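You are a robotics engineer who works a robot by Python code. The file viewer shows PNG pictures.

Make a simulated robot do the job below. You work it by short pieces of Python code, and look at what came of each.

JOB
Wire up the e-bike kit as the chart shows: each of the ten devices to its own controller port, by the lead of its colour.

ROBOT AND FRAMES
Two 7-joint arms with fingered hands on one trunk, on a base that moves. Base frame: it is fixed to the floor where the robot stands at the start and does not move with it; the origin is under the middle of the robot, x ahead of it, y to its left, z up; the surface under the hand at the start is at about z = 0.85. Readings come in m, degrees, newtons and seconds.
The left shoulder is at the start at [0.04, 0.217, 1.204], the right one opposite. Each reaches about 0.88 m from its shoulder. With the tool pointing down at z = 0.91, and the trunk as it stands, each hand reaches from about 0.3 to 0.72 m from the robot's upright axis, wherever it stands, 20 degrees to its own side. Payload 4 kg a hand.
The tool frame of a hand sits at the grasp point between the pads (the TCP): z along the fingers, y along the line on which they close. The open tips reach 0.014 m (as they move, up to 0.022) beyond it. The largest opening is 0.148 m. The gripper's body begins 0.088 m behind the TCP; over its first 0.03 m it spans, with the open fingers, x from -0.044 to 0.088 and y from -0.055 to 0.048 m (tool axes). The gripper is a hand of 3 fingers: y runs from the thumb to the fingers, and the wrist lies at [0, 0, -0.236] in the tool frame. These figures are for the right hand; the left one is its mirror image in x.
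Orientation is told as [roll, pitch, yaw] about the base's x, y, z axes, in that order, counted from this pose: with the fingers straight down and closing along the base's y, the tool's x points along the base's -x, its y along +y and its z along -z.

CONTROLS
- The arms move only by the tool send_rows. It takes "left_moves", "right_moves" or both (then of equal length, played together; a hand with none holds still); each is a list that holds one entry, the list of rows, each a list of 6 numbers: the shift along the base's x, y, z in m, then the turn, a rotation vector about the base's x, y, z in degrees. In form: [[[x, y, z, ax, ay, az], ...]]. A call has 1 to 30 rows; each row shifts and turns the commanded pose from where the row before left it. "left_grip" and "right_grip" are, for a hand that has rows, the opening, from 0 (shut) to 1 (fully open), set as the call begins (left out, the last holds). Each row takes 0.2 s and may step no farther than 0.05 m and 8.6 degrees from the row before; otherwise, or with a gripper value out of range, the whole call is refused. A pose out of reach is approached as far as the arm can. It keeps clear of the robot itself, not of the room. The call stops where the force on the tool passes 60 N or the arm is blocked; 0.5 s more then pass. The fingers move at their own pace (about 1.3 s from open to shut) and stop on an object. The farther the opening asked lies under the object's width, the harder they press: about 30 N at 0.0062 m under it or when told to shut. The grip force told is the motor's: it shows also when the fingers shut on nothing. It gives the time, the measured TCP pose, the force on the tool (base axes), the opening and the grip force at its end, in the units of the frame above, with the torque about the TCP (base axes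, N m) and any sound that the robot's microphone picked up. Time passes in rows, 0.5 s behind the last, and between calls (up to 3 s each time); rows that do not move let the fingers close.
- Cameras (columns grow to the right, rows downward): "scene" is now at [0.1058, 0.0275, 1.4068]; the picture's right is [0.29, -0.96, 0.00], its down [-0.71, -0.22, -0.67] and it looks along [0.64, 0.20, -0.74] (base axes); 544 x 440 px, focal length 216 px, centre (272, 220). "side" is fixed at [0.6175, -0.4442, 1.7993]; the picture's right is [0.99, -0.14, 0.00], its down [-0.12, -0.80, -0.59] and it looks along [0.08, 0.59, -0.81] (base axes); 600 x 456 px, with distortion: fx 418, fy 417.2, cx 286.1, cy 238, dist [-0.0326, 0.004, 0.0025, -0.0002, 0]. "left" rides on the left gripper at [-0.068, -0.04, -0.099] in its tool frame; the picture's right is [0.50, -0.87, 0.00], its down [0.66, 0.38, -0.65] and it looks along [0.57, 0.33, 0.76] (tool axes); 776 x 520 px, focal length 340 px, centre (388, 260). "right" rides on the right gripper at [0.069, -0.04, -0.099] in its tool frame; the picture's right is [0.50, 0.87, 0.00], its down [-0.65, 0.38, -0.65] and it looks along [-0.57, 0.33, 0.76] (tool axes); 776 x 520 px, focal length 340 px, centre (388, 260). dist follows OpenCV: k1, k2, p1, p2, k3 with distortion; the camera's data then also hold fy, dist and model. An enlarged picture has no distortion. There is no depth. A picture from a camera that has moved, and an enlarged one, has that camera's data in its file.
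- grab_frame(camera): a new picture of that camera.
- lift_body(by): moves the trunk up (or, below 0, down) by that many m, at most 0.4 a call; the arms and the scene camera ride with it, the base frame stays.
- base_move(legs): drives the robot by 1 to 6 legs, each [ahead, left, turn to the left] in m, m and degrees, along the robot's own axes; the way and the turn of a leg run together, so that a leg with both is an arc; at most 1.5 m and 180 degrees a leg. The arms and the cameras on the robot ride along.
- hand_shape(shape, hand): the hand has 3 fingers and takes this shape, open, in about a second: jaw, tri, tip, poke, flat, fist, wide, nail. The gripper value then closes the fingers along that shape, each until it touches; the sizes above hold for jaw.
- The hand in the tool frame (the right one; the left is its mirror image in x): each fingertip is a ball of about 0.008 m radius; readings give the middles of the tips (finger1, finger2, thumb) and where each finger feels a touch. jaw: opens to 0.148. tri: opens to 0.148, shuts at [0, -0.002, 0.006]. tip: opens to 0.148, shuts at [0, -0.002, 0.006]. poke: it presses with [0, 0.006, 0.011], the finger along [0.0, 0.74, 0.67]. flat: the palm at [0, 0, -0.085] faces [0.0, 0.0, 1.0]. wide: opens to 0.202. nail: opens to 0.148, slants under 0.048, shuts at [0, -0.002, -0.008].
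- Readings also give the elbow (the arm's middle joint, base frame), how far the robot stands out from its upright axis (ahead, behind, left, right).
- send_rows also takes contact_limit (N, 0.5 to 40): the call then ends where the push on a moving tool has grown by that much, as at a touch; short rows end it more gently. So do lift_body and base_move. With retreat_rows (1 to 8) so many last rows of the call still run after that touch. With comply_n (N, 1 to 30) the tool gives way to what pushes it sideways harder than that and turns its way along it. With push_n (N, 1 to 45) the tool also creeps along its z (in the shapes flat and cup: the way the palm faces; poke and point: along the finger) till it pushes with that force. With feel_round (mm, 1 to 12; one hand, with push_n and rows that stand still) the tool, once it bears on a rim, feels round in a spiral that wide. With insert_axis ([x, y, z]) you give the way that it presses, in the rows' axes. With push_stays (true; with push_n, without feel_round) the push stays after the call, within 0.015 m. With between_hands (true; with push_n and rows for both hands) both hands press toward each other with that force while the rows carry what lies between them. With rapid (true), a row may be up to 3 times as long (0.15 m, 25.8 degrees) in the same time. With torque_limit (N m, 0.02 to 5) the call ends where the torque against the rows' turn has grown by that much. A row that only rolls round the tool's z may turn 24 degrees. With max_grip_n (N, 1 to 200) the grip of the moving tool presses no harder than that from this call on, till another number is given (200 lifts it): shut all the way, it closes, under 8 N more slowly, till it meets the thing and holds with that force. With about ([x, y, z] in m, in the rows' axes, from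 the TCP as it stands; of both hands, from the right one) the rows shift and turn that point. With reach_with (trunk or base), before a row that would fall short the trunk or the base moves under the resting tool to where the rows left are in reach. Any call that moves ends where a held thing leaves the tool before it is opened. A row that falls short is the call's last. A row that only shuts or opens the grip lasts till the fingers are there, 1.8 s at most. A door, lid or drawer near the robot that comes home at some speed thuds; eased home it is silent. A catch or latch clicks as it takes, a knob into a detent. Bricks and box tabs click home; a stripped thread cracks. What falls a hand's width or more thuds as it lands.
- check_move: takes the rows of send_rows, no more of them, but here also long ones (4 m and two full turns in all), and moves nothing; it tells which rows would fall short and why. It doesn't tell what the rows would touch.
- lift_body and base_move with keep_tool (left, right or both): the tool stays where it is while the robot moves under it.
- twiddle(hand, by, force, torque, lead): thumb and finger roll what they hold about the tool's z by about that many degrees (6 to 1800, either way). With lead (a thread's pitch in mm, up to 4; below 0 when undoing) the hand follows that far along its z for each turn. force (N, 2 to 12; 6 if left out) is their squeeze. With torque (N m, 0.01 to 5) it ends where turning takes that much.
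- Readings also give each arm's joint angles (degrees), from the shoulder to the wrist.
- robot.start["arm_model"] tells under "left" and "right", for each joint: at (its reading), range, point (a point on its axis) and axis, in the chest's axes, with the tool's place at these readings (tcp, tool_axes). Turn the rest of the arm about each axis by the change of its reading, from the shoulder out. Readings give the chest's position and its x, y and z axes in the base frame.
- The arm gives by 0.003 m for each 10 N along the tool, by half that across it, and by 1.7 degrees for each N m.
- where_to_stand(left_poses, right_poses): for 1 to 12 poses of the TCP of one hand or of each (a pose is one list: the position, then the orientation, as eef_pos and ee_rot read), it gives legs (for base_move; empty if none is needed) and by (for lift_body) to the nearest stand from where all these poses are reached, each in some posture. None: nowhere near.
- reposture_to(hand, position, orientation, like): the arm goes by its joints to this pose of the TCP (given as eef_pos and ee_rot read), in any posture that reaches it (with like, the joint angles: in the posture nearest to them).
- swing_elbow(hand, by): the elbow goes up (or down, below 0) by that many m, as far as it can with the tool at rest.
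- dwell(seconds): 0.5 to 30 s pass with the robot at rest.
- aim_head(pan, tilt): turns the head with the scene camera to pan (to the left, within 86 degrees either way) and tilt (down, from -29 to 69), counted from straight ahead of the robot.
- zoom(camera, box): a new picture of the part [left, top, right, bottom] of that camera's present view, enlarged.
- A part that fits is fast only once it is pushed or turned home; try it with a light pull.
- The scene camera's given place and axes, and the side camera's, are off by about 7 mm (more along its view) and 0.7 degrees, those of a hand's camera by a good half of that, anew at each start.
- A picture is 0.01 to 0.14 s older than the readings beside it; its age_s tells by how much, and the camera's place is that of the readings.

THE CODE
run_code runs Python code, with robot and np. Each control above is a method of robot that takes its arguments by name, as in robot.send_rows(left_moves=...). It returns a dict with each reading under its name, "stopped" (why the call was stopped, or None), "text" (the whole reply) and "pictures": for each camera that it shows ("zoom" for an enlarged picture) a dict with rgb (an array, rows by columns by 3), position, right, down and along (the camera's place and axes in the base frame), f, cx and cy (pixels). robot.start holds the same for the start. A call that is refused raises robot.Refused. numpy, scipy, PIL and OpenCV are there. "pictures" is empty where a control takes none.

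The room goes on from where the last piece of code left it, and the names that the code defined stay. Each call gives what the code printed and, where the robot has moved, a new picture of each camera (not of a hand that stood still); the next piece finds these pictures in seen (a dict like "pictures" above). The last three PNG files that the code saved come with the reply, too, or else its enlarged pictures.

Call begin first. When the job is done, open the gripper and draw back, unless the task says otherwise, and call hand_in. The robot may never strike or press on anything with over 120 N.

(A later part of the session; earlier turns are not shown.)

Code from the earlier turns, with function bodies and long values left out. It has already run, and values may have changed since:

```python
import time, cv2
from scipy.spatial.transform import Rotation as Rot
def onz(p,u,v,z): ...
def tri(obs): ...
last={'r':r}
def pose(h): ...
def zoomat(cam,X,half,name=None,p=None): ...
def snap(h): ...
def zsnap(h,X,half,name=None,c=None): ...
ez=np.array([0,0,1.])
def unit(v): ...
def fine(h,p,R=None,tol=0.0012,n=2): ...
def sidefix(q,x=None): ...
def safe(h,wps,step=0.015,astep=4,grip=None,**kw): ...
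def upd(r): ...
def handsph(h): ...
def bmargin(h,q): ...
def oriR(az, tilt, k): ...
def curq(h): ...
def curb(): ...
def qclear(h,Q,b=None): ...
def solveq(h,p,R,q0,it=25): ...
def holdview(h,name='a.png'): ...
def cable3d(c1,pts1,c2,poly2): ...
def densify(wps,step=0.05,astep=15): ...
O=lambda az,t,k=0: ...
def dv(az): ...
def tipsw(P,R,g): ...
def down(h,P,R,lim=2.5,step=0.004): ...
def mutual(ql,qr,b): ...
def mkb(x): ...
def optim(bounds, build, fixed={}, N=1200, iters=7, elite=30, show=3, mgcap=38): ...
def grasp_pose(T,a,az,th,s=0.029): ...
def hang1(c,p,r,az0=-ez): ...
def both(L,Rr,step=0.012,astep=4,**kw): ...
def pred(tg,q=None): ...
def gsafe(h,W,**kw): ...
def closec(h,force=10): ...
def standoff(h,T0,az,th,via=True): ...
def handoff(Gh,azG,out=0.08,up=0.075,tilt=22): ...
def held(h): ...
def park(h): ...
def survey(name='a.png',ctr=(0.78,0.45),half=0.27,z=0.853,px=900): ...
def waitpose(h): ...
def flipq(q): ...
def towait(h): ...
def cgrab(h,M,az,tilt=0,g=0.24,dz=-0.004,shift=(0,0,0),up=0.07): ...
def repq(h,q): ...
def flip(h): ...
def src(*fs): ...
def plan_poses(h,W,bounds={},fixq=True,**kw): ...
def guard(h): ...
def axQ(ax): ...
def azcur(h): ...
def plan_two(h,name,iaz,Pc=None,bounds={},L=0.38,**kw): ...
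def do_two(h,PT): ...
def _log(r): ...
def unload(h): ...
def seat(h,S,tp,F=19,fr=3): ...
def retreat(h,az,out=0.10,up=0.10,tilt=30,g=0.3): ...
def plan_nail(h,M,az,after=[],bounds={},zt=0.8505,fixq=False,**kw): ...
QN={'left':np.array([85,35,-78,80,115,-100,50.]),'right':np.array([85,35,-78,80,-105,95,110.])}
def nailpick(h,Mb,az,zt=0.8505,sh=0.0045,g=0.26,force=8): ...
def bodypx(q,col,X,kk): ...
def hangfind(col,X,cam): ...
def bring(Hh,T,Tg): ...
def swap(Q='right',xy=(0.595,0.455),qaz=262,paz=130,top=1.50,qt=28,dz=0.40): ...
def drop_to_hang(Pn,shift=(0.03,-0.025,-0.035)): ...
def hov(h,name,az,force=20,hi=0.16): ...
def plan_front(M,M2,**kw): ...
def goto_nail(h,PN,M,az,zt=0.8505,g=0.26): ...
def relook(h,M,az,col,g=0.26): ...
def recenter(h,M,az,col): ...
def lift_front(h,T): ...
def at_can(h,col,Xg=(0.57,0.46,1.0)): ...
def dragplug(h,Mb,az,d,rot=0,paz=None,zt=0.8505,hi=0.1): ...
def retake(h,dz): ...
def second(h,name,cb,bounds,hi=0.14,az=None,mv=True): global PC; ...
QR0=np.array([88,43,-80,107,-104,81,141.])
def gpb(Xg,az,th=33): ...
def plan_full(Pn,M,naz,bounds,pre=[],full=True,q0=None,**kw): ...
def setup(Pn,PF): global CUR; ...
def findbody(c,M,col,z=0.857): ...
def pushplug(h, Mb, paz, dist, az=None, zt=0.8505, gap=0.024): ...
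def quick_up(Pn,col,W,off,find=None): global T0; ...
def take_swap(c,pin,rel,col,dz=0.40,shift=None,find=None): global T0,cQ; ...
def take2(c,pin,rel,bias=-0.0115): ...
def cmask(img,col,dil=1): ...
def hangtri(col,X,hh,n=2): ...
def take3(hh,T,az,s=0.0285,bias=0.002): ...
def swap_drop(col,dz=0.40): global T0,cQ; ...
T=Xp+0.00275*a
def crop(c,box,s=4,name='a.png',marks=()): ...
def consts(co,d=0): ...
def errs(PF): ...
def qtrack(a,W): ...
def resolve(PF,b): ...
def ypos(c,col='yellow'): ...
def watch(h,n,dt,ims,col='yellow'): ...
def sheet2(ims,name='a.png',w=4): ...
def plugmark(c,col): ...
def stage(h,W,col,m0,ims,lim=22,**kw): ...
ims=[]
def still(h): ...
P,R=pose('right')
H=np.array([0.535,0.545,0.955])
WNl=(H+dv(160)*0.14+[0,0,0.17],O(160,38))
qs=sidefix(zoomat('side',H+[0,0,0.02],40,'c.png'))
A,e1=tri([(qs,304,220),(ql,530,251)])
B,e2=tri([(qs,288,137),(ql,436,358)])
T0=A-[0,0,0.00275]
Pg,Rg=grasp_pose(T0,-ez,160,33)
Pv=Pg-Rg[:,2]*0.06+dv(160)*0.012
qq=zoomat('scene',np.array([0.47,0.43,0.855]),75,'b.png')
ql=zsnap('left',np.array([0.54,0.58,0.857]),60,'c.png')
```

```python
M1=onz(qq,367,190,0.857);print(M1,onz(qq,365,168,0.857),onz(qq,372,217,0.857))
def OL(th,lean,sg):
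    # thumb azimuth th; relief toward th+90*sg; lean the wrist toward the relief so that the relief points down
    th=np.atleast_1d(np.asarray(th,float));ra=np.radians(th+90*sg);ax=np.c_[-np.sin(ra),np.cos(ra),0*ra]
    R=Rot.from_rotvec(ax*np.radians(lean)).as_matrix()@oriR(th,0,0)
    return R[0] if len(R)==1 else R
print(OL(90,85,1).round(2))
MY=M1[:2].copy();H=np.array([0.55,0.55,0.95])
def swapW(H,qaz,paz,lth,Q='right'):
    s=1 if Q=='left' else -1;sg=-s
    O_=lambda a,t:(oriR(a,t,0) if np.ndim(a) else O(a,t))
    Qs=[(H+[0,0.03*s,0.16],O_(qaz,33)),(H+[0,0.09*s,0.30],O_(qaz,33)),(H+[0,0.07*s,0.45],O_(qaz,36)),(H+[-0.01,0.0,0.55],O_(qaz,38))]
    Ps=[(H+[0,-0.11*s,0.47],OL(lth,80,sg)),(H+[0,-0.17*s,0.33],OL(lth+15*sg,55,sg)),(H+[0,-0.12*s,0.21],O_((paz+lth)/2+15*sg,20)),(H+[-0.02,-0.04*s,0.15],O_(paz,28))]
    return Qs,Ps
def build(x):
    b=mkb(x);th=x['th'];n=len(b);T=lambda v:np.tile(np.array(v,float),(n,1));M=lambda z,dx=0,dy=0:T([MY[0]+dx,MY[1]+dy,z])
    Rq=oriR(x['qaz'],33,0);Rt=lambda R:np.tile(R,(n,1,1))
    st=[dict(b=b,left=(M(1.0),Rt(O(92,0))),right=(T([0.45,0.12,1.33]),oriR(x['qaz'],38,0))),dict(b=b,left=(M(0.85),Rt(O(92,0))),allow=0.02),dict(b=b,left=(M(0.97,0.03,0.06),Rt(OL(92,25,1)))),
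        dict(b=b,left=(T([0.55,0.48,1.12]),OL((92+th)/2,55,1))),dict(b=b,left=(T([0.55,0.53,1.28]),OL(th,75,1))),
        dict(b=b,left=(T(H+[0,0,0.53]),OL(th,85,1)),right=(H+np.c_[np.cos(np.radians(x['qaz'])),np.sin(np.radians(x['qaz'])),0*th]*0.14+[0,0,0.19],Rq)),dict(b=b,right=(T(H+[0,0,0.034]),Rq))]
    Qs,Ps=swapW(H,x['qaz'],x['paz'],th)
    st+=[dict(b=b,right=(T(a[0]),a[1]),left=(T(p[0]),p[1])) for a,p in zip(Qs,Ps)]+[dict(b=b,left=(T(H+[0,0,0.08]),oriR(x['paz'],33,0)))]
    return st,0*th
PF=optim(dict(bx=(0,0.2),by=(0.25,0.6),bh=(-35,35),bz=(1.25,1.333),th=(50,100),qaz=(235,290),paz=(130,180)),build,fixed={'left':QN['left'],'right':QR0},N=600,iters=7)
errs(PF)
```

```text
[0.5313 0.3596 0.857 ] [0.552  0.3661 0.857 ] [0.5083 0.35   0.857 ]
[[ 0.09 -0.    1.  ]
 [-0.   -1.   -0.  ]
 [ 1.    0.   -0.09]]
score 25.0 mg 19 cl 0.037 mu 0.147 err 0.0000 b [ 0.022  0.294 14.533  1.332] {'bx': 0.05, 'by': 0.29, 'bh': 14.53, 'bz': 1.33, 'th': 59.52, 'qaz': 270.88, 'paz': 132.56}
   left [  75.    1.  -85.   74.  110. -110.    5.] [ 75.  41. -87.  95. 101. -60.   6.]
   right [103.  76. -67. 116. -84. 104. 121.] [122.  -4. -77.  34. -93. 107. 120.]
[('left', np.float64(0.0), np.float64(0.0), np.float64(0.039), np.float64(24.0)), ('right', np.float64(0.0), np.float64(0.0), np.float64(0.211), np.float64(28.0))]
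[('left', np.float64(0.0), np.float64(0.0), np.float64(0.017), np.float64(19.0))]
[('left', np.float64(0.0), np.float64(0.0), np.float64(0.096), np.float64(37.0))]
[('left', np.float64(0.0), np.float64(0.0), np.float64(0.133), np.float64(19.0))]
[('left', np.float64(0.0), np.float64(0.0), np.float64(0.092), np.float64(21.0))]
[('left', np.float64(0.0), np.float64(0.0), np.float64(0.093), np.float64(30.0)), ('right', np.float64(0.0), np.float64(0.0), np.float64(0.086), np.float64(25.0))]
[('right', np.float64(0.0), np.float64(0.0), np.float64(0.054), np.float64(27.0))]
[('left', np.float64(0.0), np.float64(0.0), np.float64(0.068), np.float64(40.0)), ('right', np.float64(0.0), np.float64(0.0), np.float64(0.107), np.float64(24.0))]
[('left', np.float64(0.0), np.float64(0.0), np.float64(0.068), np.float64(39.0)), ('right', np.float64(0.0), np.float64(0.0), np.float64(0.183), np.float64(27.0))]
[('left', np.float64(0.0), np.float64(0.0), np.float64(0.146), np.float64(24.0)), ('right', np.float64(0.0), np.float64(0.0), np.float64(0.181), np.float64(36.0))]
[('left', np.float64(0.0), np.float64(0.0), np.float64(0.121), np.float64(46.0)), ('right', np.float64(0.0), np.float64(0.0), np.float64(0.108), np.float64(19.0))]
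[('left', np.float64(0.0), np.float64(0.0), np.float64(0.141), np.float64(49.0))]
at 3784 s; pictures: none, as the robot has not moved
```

```python
def build(x):
    b=mkb(x);th=x['th'];n=len(b);T=lambda v:np.tile(np.array(v,float),(n,1));M=lambda z,dx=0,dy=0:T([MY[0]+dx,MY[1]+dy,z])
    Rq=oriR(x['qaz'],33,0);Rt=lambda R:np.tile(R,(n,1,1))
    st=[dict(b=b,left=(M(1.0),Rt(O(110,0))),right=(T([0.42,0.08,1.33]),oriR(x['qaz'],38,0))),dict(b=b,left=(M(0.85),Rt(O(110,0))),allow=0.03),dict(b=b,left=(M(0.97,0.01,0.07),Rt(OL(100,25,1)))),
        dict(b=b,left=(T([0.55,0.49,1.12]),OL((92+th)/2,55,1))),dict(b=b,left=(T([0.55,0.53,1.28]),OL(th,75,1))),
        dict(b=b,left=(T(H+[0,0,0.53]),OL(th,85,1)),right=(H+np.c_[np.cos(np.radians(x['qaz'])),np.sin(np.radians(x['qaz'])),0*th]*0.14+[0,0,0.19],Rq)),dict(b=b,right=(T(H+[0,0,0.034]),Rq))]
    Qs,Ps=swapW(H,x['qaz'],x['paz'],th)
    st+=[dict(b=b,right=(T(a[0]),a[1]),left=(T(p[0]),p[1])) for a,p in zip(Qs,Ps)]+[dict(b=b,left=(T(H+[0,0,0.08]),oriR(x['paz'],33,0)))]
    return st,0*th
PF=optim(dict(bx=(0,0.2),by=(0.25,0.5),bh=(-15,30),bz=(1.32,1.333),th=(50,100),qaz=(255,290),paz=(135,170)),build,fixed={'left':PF['steps'][0]['qleft'],'right':PF['steps'][0]['qright']},N=600,iters=7)
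errs(PF)
PF['x'].update(hx=H[0],hy=H[1],hz=H[2])
```

```text
score 25.9 mg 20 cl 0.039 mu 0.143 err 0.0000 b [ 0.037  0.269 18.213  1.326] {'bx': 0.04, 'by': 0.27, 'bh': 18.21, 'bz': 1.33, 'th': 59.18, 'qaz': 273.52, 'paz': 148.74}
   left [  77.    1.  -88.   77.  112. -107.   22.] [ 80.  41. -94. 101.  87. -57.  31.]
   right [105.  86. -64. 123. -80. 108. 121.] [123.  -3. -77.  34. -94. 108. 120.]
[('left', np.float64(0.0), np.float64(0.0), np.float64(0.039), np.float64(24.0)), ('right', np.float64(0.0), np.float64(0.0), np.float64(0.197), np.float64(21.0))]
[('left', np.float64(0.0), np.float64(0.0), np.float64(0.017), np.float64(20.0))]
[('left', np.float64(0.0), np.float64(0.0), np.float64(0.103), np.float64(39.0))]
[('left', np.float64(0.0), np.float64(0.0), np.float64(0.142), np.float64(20.0))]
[('left', np.float64(0.0), np.float64(0.0), np.float64(0.108), np.float64(24.0))]
[('left', np.float64(0.0), np.float64(0.0), np.float64(0.111), np.float64(33.0)), ('right', np.float64(0.0), np.float64(0.0), np.float64(0.085), np.float64(23.0))]
[('right', np.float64(0.0), np.float64(0.0), np.float64(0.043), np.float64(25.0))]
[('left', np.float64(0.0), np.float64(0.0), np.float64(0.092), np.float64(40.0)), ('right', np.float64(0.0), np.float64(0.0), np.float64(0.092), np.float64(22.0))]
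[('left', np.float64(0.0), np.float64(0.0), np.float64(0.092), np.float64(44.0)), ('right', np.float64(0.0), np.float64(0.0), np.float64(0.169), np.float64(26.0))]
[('left', np.float64(0.0), np.float64(0.0), np.float64(0.163), np.float64(25.0)), ('right', np.float64(0.0), np.float64(0.0), np.float64(0.183), np.float64(34.0))]
[('left', np.float64(0.0), np.float64(0.0), np.float64(0.138), np.float64(42.0)), ('right', np.float64(0.0), np.float64(0.0), np.float64(0.108), np.float64(20.0))]
[('left', np.float64(0.0), np.float64(0.0), np.float64(0.155), np.float64(43.0))]
at 3784 s; pictures: none, as the robot has not moved
```

```python
P,R=pose('left');gsafe('left',[(P+[-0.02,0.03,0.12],R)],step=0.02)
setup('left',PF)
gsafe('left',[(np.r_[MY,1.0],O(110,0))])
Mb,aa=recenter('left',MY,110,'yellow')
```

```text
left [ 86.  45. -72. 114. 103. -85.  50.] e 0.0 cl 0.097 mg 30 mu 0.178
base path tr 0.095 99
base [ 0.0405  0.2649 18.2     1.3327] None
transit score 0.085 [[105.0, 86.0, -64.0, 123.0, -80.0, 108.0, 121.0]]
transit score 0.064 [[88.0, 2.0, -90.0, 79.0, 123.0, -109.0, 24.0]]
left [  78.    2.  -91.   78.  112. -104.   21.] e 0.0 cl 0.039 mg 25 mu 0.209
left [ 65.  -1. -88.  68.  96. -99.  12.] e 0.0 cl 0.02 mg 22 mu 0.233
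body [0.5255 0.3486] axis az 22.0 len 0.0344 wid 0.0134
at 3809 s; pictures: scene, right, left, side, a.png
```

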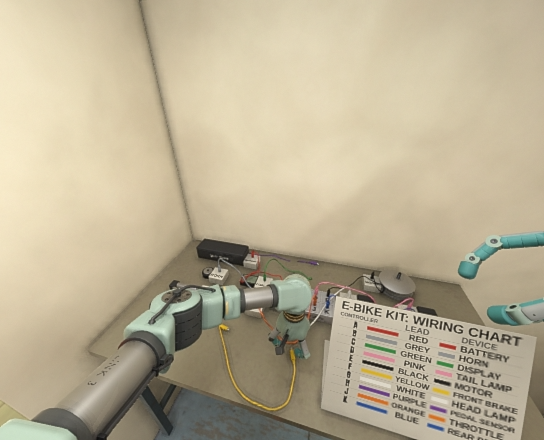

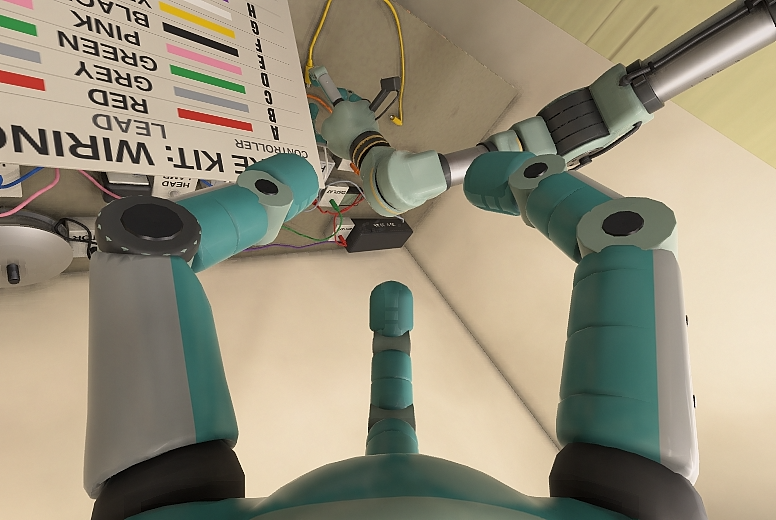

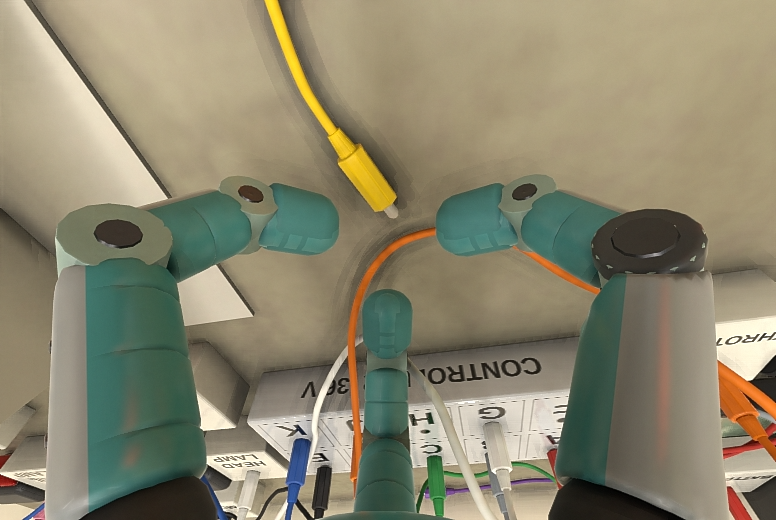

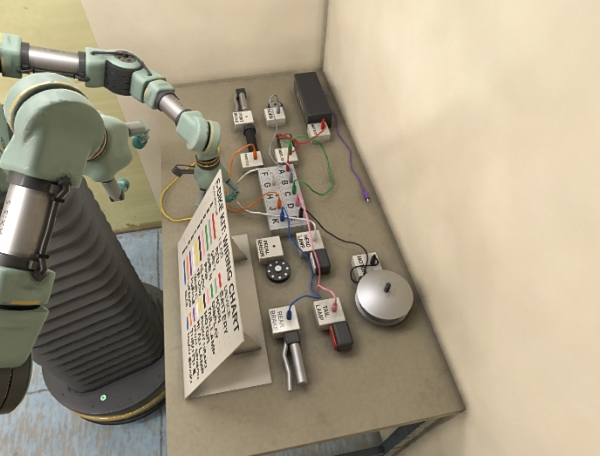

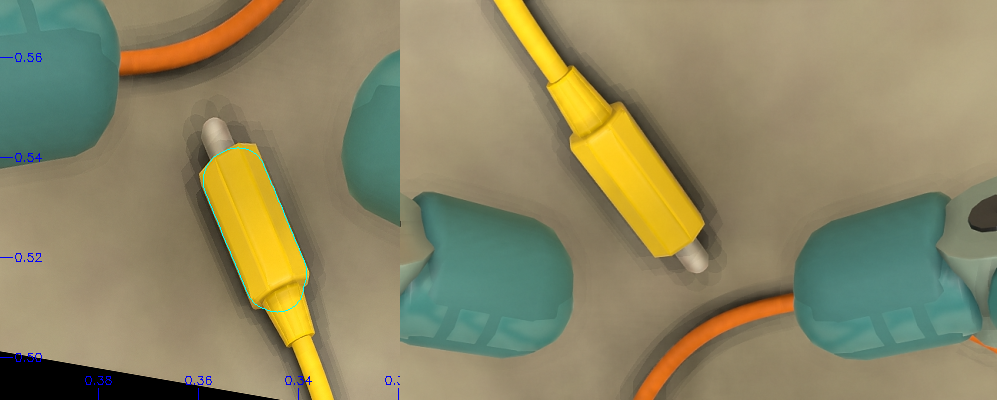

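```python
cl=snap('left');print(onz(cl,62,0,0.853),onz(cl,252,317,0.853),onz(cl,190,323,0.853))
big,fin=handsph('left');R=O(112,0);Pc=np.r_[0.5247,0.3483,0.85]-dv(112)*0.0045
print(np.c_[Pc+fin[:,:3]@R.T,fin[:,3]].round(3));print(np.c_[Pc+big[:,:3]@R.T,big[:,3]].round(3))
print(last['r']['left_fingertips'])
```

```text
[0.4475 0.2626 0.853 ] [0.6095 0.2549 0.853 ] [0.6085 0.2124 0.853 ]
[[0.544 0.342 0.842 0.009]
 [0.561 0.339 0.859 0.009]
 [0.576 0.337 0.892 0.012]
 [0.569 0.338 0.918 0.012]
 [0.515 0.33  0.842 0.009]
 [0.505 0.317 0.859 0.009]
 [0.496 0.305 0.892 0.012]
 [0.5   0.31  0.918 0.012]
 [0.52  0.361 0.842 0.009]
 [0.513 0.377 0.859 0.009]
 [0.508 0.39  0.892 0.012]
 [0.51  0.384 0.918 0.012]]
[[0.526 0.344 0.965 0.056]
 [0.526 0.344 1.02  0.048]
 [0.526 0.344 1.086 0.075]
 [0.442 0.356 0.955 0.024]]
[[-0.0234, 0.0132, -0.0075], [0.0228, 0.0129, -0.0086], [0.0, -0.0268, -0.0081]]
at 3809 s; pictures: none, as the robot has not moved
```

```python
cr=snap('right');qh=zoomat('scene',np.array([0.55,0.30,1.09]),50,'a.png');qr=zsnap('right',np.array([0.55,0.30,1.09]),110,'b.png')
print(tri([(seen['scene'],337,295),(cr,321,175)]),tri([(sidefix(seen['side']),220.5,169),(cr,321,175)]))
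```

```text
(array([0.5708, 0.2598, 1.1044]), [0.0115, 0.0115]) (array([0.5681, 0.2664, 1.0892]), [0.0011, 0.0011])
at 3809 s; pictures: a.png, b.png
```

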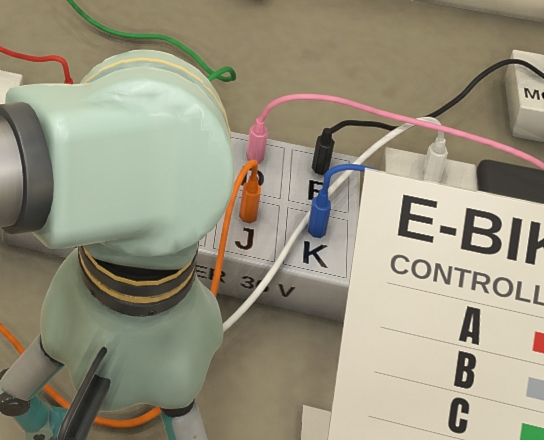

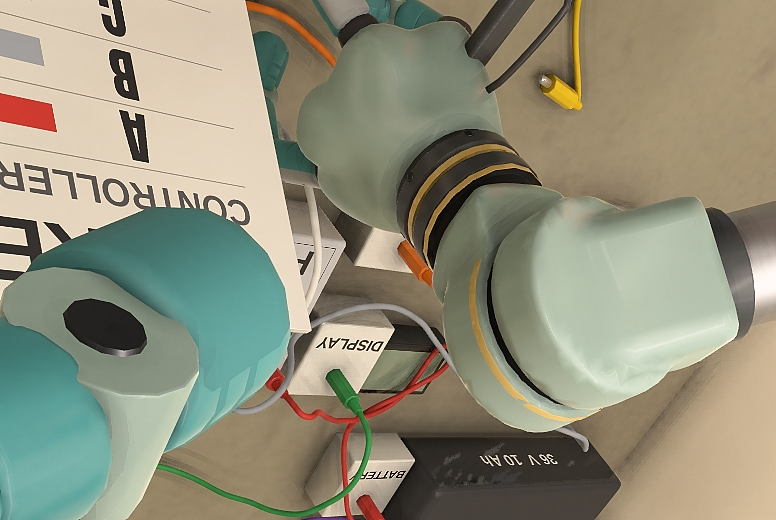

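```python
CLMIN=0.015
def pred(tg,q=None):
    q=q or {a:curq(a) for a in ['left','right']};ok=True
    for a,W in tg.items():
        W=W if isinstance(W,list) else [W];cl=1;mg=99;em=0;mu=1
        for Pi,Ri in densify([pose(a)]+[(np.array(P,float),R) for P,R in W])[1:]:
            q[a],e=solveq(a,Pi,Ri,q[a],8);cl=min(cl,qclear(a,q[a][None])[0][0]);mg=min(mg,bmargin(a,q[a][None])[0]);em=max(em,e)
            mu=min(mu,mutual(q['left'][None],q['right'][None],curb()[None])[0])
        print(a,q[a].round(0),'e',round(em,4),'cl',round(cl,3),'mg',round(mg),'mu',round(mu,3));ok&=cl>CLMIN
    return ok
CLMIN=0.0
try: ok=nailpick('left',np.array([0.5250,0.3484]),112,force=5)
finally: CLMIN=0.015
c0=holdview('left',None);m0=plugmark(c0,'yellow');ims=[c0['rgb'][120:520,180:580]];print(ok,m0)
```

```text
left [ 65.  -2. -91.  67.  96. -96.  14.] e 0.0 cl 0.009 mg 21 mu 0.263
left t 3815.2 pos [0.5265, 0.3447, 0.8518] rot [-0.1, 0.2, -158.2] F [0.2, 0.6, -0.3] gap 0.0383 gf 0.0 stop None
left t 3816.4 pos [0.5265, 0.3425, 0.8497] rot [-0.1, 0.3, -158.1] F [-0.6, -0.1, 4.9] gap 0.0388 gf 0.0 stop None
  gap 0.0172 gf 4.2 F [0.7, -0.4, 2.4] tips [[-0.0118, 0.0076, -0.0096], [0.0105, 0.0068, -0.0088], [0.0001, -0.0174, -0.0096]] touch [[-0.0102, 0.0036, -0.0065], [0.0113, 0.0007, -0.0083], [0.0008, -0.012, -0.007]]
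  gap 0.0165 gf 3.8 F [0.1, -0.8, -1.1] tips [[-0.012, 0.0072, -0.0086], [0.0105, 0.0068, -0.0088], [0.0006, -0.0176, -0.0075]] touch [[-0.0095, 0.0022, -0.0079], [0.0109, -0.0004, -0.0077], [0.0011, -0.0119, -0.0069]]
True [414.1514 352.5845 216.     477.    ]
at 3820 s; pictures: scene, left, side, a.png
```

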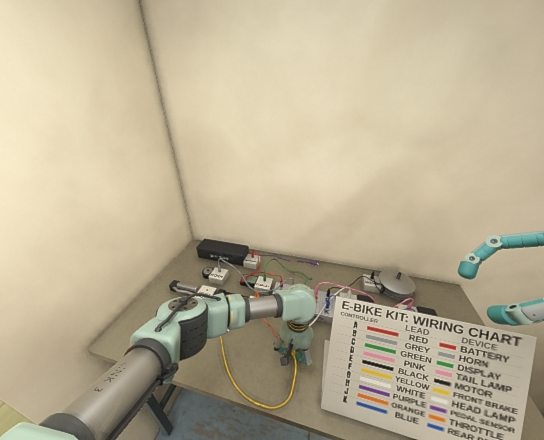

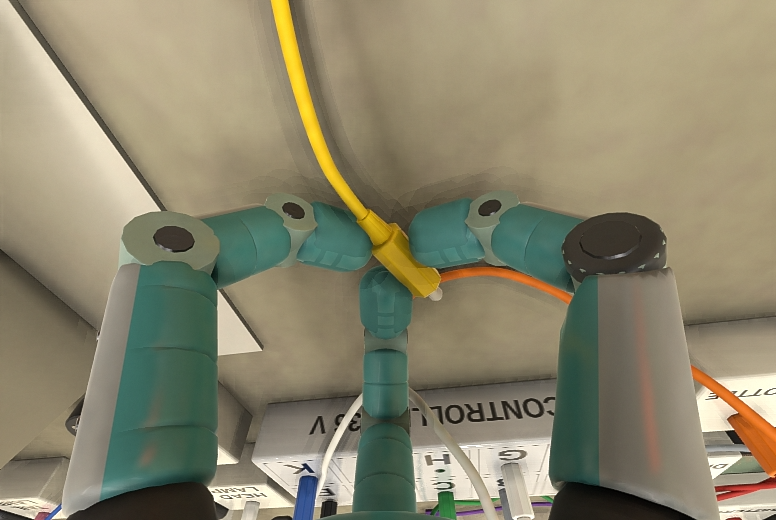

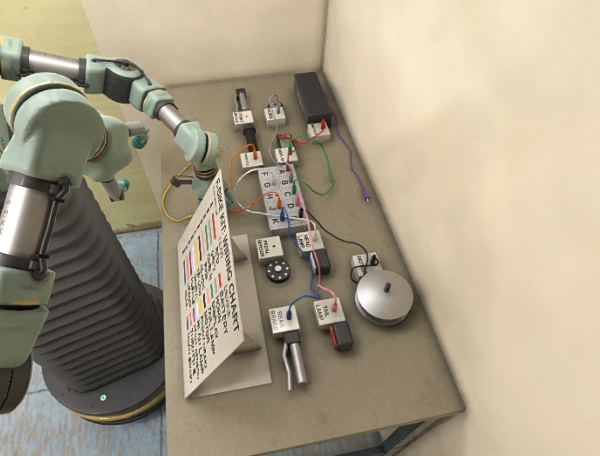

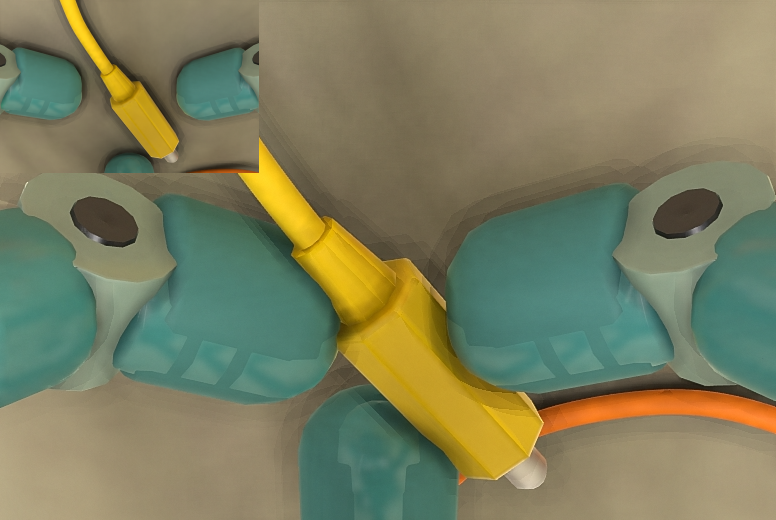

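```python
WA=[(np.array([0.532,0.40,0.93]),OL(106,15,1)),(np.array([0.542,0.45,1.02]),OL(92,40,1)),(np.array([0.55,0.49,1.12]),OL(77,58,1)),(np.array([0.55,0.52,1.21]),OL(66,72,1)),(np.array([0.55,0.535,1.29]),OL(60,80,1))]
qtrack('left',WA)
def stage(h,W,col,m0,ims,lim=16,back=True,**kw):
    done=[pose(h)]
    for w in W:
        safe(h,[w],**dict(dict(step=0.015,astep=5),**kw));r=last['r'];c=holdview(h,None);ims.append(c['rgb'][120:520,180:580]);d=plugmark(c,col)-m0
        print(r['time_s'],pose(h)[0].round(3),'gap',r[h+'_finger_gap'],'gf',r[h+'_gripper_force'],'d',d.round(1),r.get(h+'_touch'))
        if not held(h) or not np.abs(d[:2]).max()<lim:
            if back and r.get(h+'_touch'): safe(h,done[::-1],step=0.025,astep=7);print('LOWERED')
            return False
        done.append(w)
    return True
ok=stage('left',WA,'yellow',m0,ims);print(ok);sheet2(ims,'a.png',3)
```

```text
[0.529 0.372 0.902] [ 67.   4. -93.  79.  89. -95.  18.] 0.0 27
[0.532 0.4   0.93 ] [ 68.  10. -93.  90.  83. -98.  22.] 0.0 33
[0.535 0.417 0.96 ] [ 69.  15. -92. 100.  76. -99.  22.] 0.0 38
[0.539 0.433 0.99 ] [ 69.  20. -91. 109.  68. -99.  21.] 0.0 35
[0.542 0.45  1.02 ] [ 68.  25. -89. 116.  59. -97.  17.] 0.0 28
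[0.545 0.463 1.053] [ 67.  30. -86. 120.  54. -91.   9.] 0.0 24
[0.547 0.477 1.087] [ 67.  35. -82. 124.  49. -83.   1.] 0.0 20
[0.55 0.49 1.12] [ 67.  40. -79. 126.  45. -73.  -8.] 0.0 18
[0.55  0.505 1.165] [ 67.  47. -75. 126.  43. -59. -18.] 0.0 18
[0.55 0.52 1.21] [ 69.  52. -73. 125.  43. -44. -28.] 0.0 19
[0.55  0.528 1.25 ] [ 72.  54. -72. 124.  48. -36. -35.] 0.0 20
[0.55  0.535 1.29 ] [ 77.  57. -73. 122.  54. -28. -43.] 0.0 22
3822.2 [0.53  0.4   0.929] gap 0.0165 gf 3.0 d [ 9.5 18.1 26.   8. ] [[-0.0092, 0.0017, -0.0075], [0.011, 0.0005, -0.0075], [0.0011, -0.0113, -0.007]]
LOWERED
False
at 3823 s; pictures: scene, side, a.png
```

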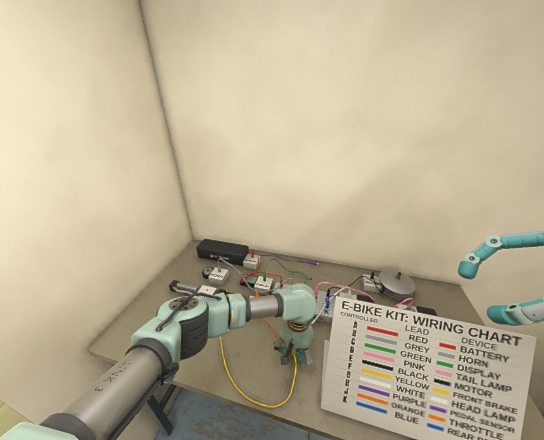

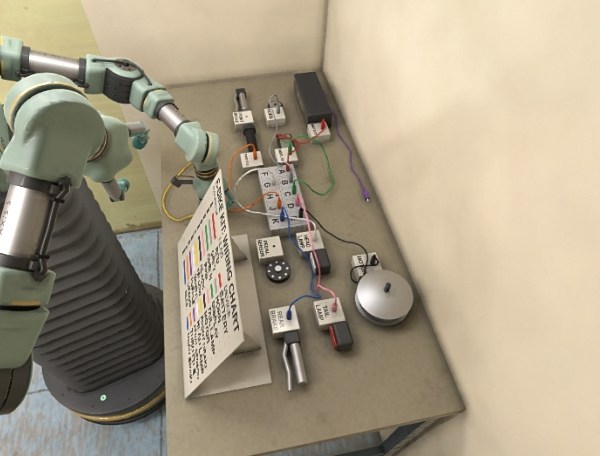

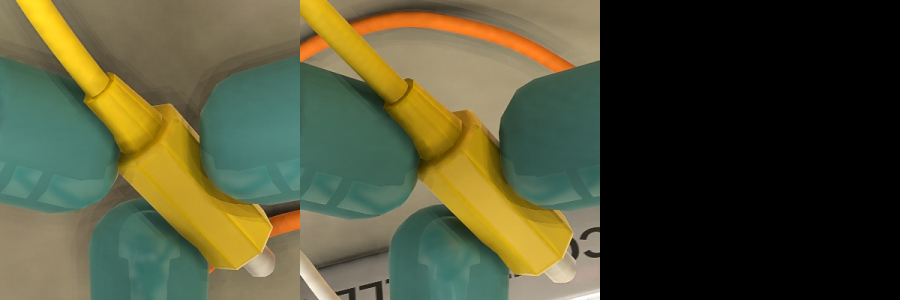

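```python
def fixview(h):
    r=robot.zoom(camera=h,box=[291,175,485,305]);return r['pictures']['zoom']['rgb']
def lmask(im,col):
    f=cv2.GaussianBlur(im,(5,5),0).astype(float)+1;r,g,b=f[...,0],f[...,1],f[...,2]
    m=(b/r<0.42)&(g/r>0.62)&(g/r<0.98) if col=='yellow' else (g/b<0.62)&(r/b>0.42)&(r>g*1.15)
    return cv2.morphologyEx(m.astype(np.uint8),cv2.MORPH_OPEN,cv2.getStructuringElement(cv2.MORPH_ELLIPSE,(15,15)))
def plugmark2(im,col,pdir):
    m=lmask(im,col);n,lab,stt,cen=cv2.connectedComponentsWithStats(m)
    if n<2: return np.full(2,np.nan)
    v,u=np.nonzero(lab==1+stt[1:,4].argmax());s=u*pdir[0]+v*pdir[1];k=s>np.percentile(s,99.5)-45
    return np.array([np.percentile(s,99.5),(u[k]*pdir[1]-v[k]*pdir[0]).mean()])
def stage(h,W,col,m0,ims,pdir,lim=22,back=True,**kw):
    done=[pose(h)]
    for w in W:
        safe(h,[w],**dict(dict(step=0.015,astep=5),**kw));r=last['r'];im=fixview(h);ims.append(im[:,128:648]);d=plugmark2(im,col,pdir)-m0
        print(r['time_s'],pose(h)[0].round(3),'gap',r[h+'_finger_gap'],'gf',r[h+'_gripper_force'],'d',d.round(1),r.get(h+'_touch'))
        if not held(h) or not np.abs(d).max()<lim:
            if back and r.get(h+'_touch'): safe(h,done[::-1],step=0.025,astep=7);print('LOWERED')
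            return False
        done.append(w)
    return True
pdir=(0.66,0.75);im=fixview('left');m0=plugmark2(im,'yellow',pdir);ims=[im[:,128:648]];print(m0,im.shape)
ok=stage('left',WA,'yellow',m0,ims,pdir);print(ok);sheet2(ims,'a.png',3)
```

```text
[719.0485 118.632 ] (520, 776, 3)
3825.3 [0.532 0.398 0.929] gap 0.0165 gf 3.2 d [ 0.2 -0. ] [[-0.0092, 0.002, -0.0078], [0.0114, -0.0001, -0.0082], [0.0011, -0.0111, -0.0065]]
3827.4 [0.542 0.452 1.022] gap 0.0165 gf 3.4 d [-6.5  7.6] [[-0.009, 0.0015, -0.0088], [0.0112, 0.0002, -0.0085], [0.0012, -0.011, -0.0071]]
3829.5 [0.549 0.489 1.121] gap 0.0165 gf 3.5 d [-7.4 22.8] [[-0.0081, 0.0018, -0.0072], [0.0113, -0.0004, -0.0083], [0.0011, -0.0102, -0.0069]]
LOWERED
False
at 3834 s; pictures: scene, side, a.png
```

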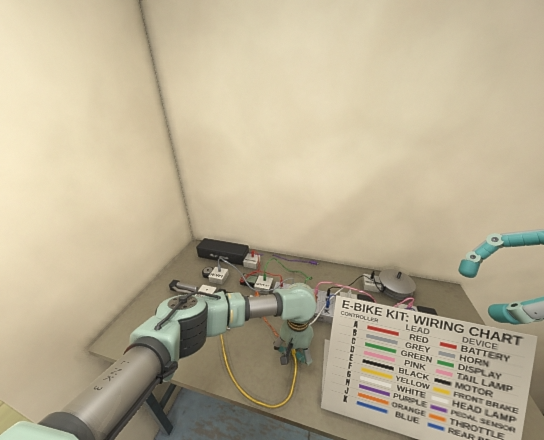

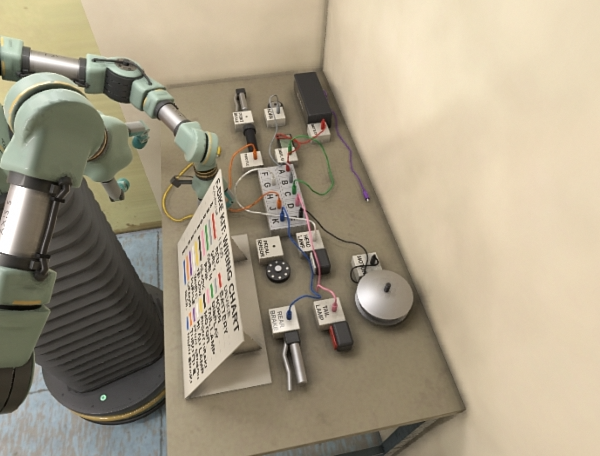

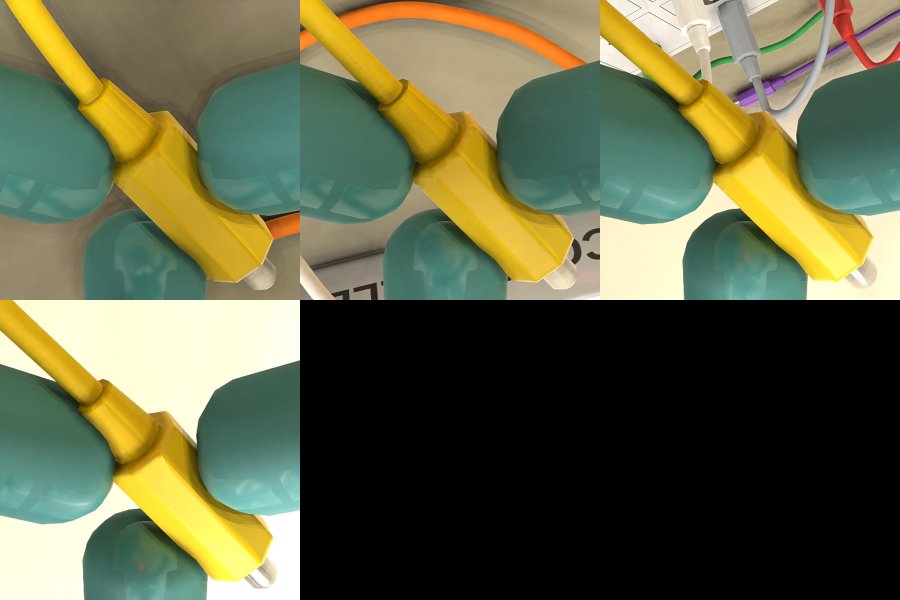

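```python
def lmask(im,col):
    f=cv2.GaussianBlur(im,(5,5),0).astype(float)+1;r,g,b=f[...,0],f[...,1],f[...,2]
    m=(b/r<0.57)&(g/r>0.62)&(g/r<1.01) if col=='yellow' else (g/b<0.7)&(r/b>0.42)&(r>g*1.1)
    return cv2.morphologyEx(m.astype(np.uint8),cv2.MORPH_OPEN,cv2.getStructuringElement(cv2.MORPH_ELLIPSE,(15,15)))
pad=lambda im:np.pad(im,((0,0),(128,128),(0,0)))
print([plugmark2(pad(i),'yellow',pdir).round(1) for i in ims])
im=fixview('left');m0=plugmark2(im,'yellow',pdir);ims=[im[:,128:648]];print(m0)
ok=stage('left',[WA[1],WA[2],WA[3],WA[4]],'yellow',m0,ims,pdir,lim=26);print(ok);sheet2(ims,'a.png',3)
```

```text
[array([720.7, 118.1]), array([720.6, 119.1]), array([720.4, 119.2]), array([719.8, 119.2])]
[720.3711 119.8354]
3837.1 [0.542 0.449 1.019] gap 0.0165 gf 3.5 d [-0.3  0.8] [[-0.0093, 0.0017, -0.0083], [0.0113, -0.0008, -0.0076], [0.001, -0.0111, -0.0078]]
3839.2 [0.551 0.491 1.119] gap 0.0165 gf 3.4 d [-1.   0.5] [[-0.0087, 0.0018, -0.0083], [0.0103, 0.0003, -0.008], [0.0004, -0.0117, -0.007]]
3841.8 [0.55  0.518 1.21 ] gap 0.0165 gf 3.6 d [-2.1  0.3] [[-0.0087, 0.0011, -0.0075], [0.0108, -0.0003, -0.008], [0.0006, -0.0111, -0.0072]]
3843.5 [0.549 0.535 1.29 ] gap 0.0165 gf 3.3 d [-3.2  0.4] [[-0.0087, 0.0021, -0.0077], [0.0104, -0.0012, -0.0073], [0.0013, -0.0113, -0.0081]]
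True
at 3844 s; pictures: scene, left, side, a.png
```

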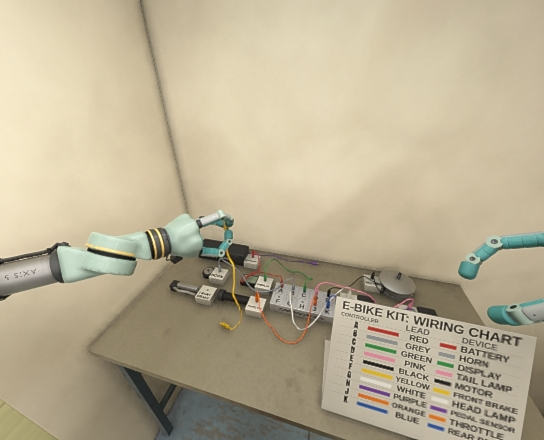

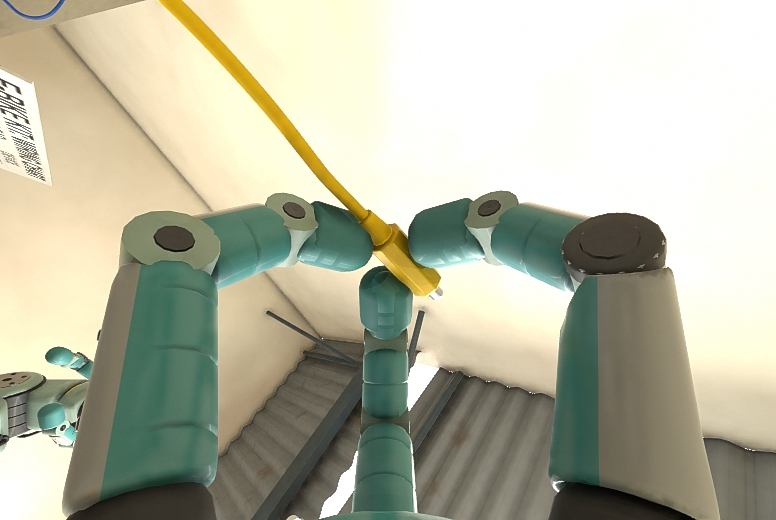

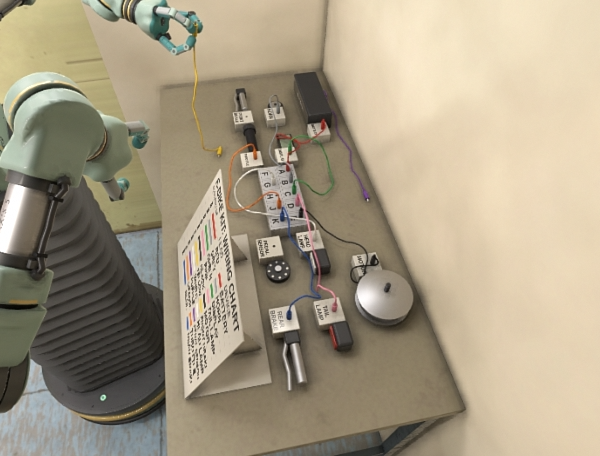

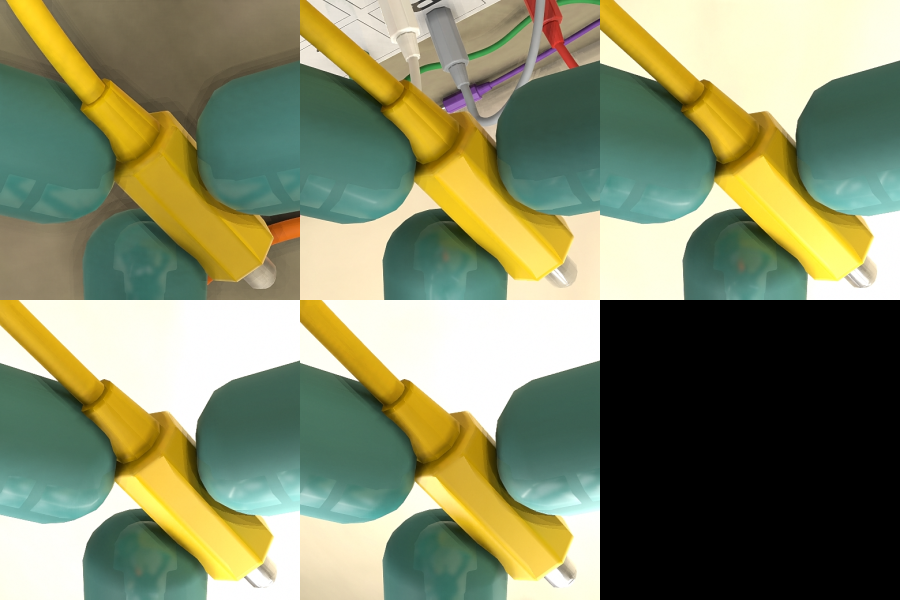

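```python
qaz=CUR['qaz'];H=CUR['H']
def chkhold(h,col='yellow',lim=28):
    r=last['r'];im=fixview(h);ims.append(im[:,128:648]);d=plugmark2(im,col,pdir)-m0
    print(r['time_s'],'gap',r[h+'_finger_gap'],'gf',r[h+'_gripper_force'],'d',d.round(1),r.get(h+'_touch'))
    return held(h) and np.abs(d).max()<lim
WR=(H+dv(qaz)*0.12+[0,0,0.18],O(qaz,35));WLt=[(np.array([0.55,0.55,1.385]),OL(60,85,1)),(H+[0,0,0.53],OL(60,87,1))]
Wmid=(np.array([0.50,0.28,1.27]),O(qaz,38))
assert pred({'left':WLt,'right':[Wmid,WR]})
both([WLt[0]],[Wmid],step=0.025,astep=5);ok=chkhold('left')
if ok:
    both([WLt[1]],[WR],step=0.02,astep=5);upd(robot.dwell(seconds=0.8));ok=chkhold('left')
if not ok: safe('left',[WA[3],WA[1],WA[0]],step=0.03,astep=7)
qs=sidefix(zoomat('side',H+[0,0,0.02],40,'c.png'));ql=zsnap('right',H+[0,0,0.02],130,'a.png')
```

```text
left [117.  56. -96. 113.  78. -18. -49.] e 0.0 cl 0.103 mg 23 mu 0.436
right [  76.   29.  -71.   98. -118.   82.  146.] e 0.0 cl 0.081 mg 19 mu 0.194
3849.8 gap 0.0165 gf 3.5 d [-4.   0.2] [[-0.0096, 0.0017, -0.0078], [0.0113, 0.0001, -0.0085], [0.0011, -0.0107, -0.0076]]
3854.6 gap 0.0165 gf 3.3 d [-4.4  1.2] [[-0.0095, 0.0019, -0.0079], [0.0108, -0.0004, -0.0081], [0.0015, -0.0106, -0.0083]]
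at 3855 s; pictures: scene, right, left, side, c.png, a.png
```

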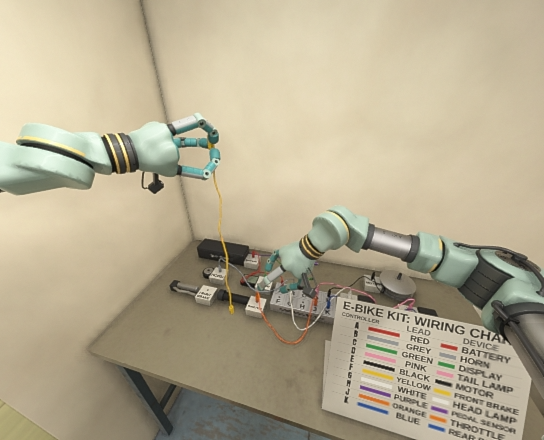

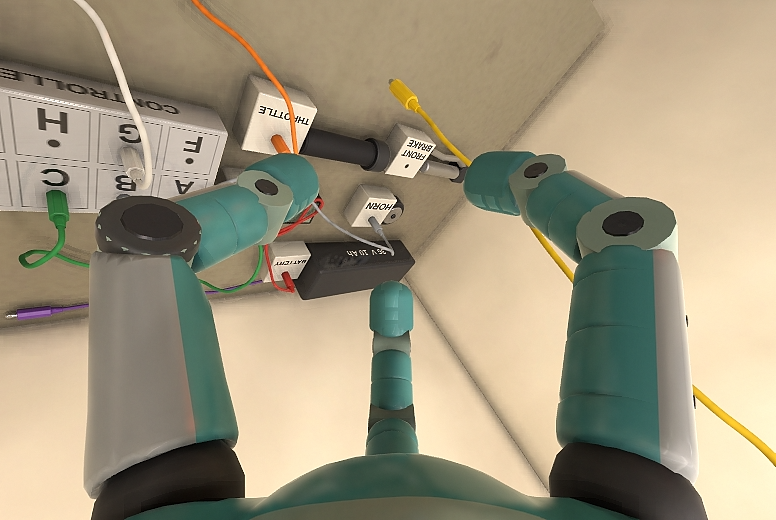

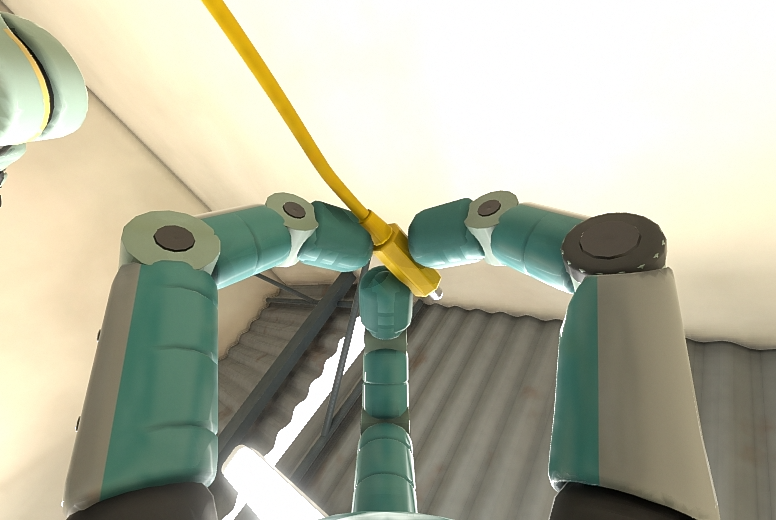

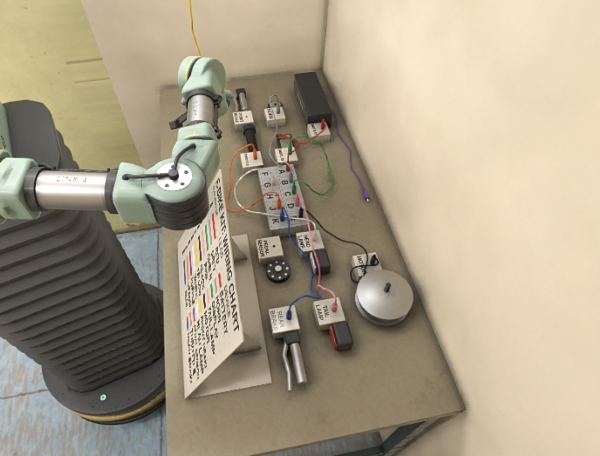

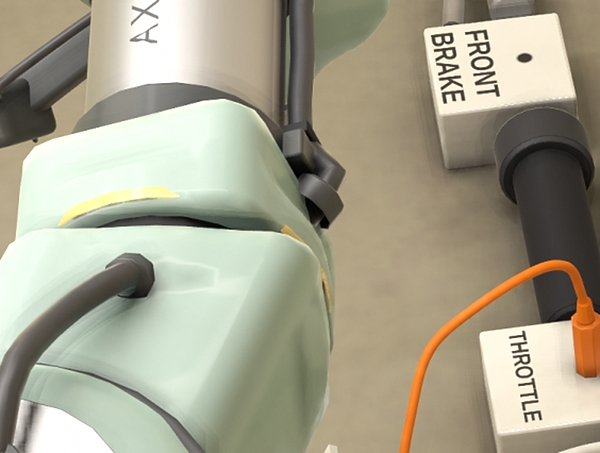

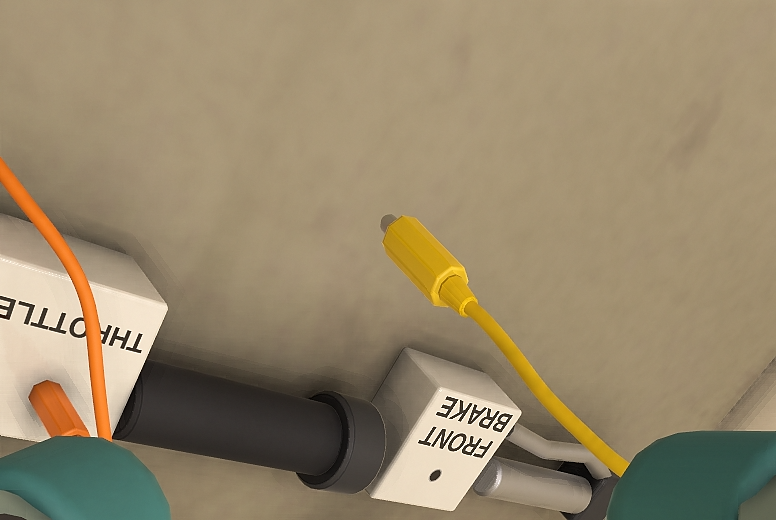

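```python
T0=hangfind('yellow',H+[0,0,0.02],'right');T1,a1=hang1(ql,(390,224),(469,307));cW=ql
Tm=(T0+T1)/2
c=standoff('right',Tm,qaz,33,via=False);print(chkhold('left'))
qh=zoomat('scene',Tm+[0,0,0.02],25,'b.png')
```

```text
hang [0.5492 0.5703 0.9426] [0.002, 0.002]
1view [0.5491 0.5748 0.9333] [ 0.0017 -0.0004 -1.    ]
right [  68.   13.  -76.   79. -125.   74.  146.] e 0.0 cl 0.044 mg 22 mu 0.182
3859.9 gap 0.0165 gf 3.0 d [-4.4  1.3] [[-0.0096, 0.0021, -0.0076], [0.0108, -0.0001, -0.0078], [0.0007, -0.0109, -0.0083]]
True
at 3860 s; pictures: scene, right, side, a.png, b.png
```

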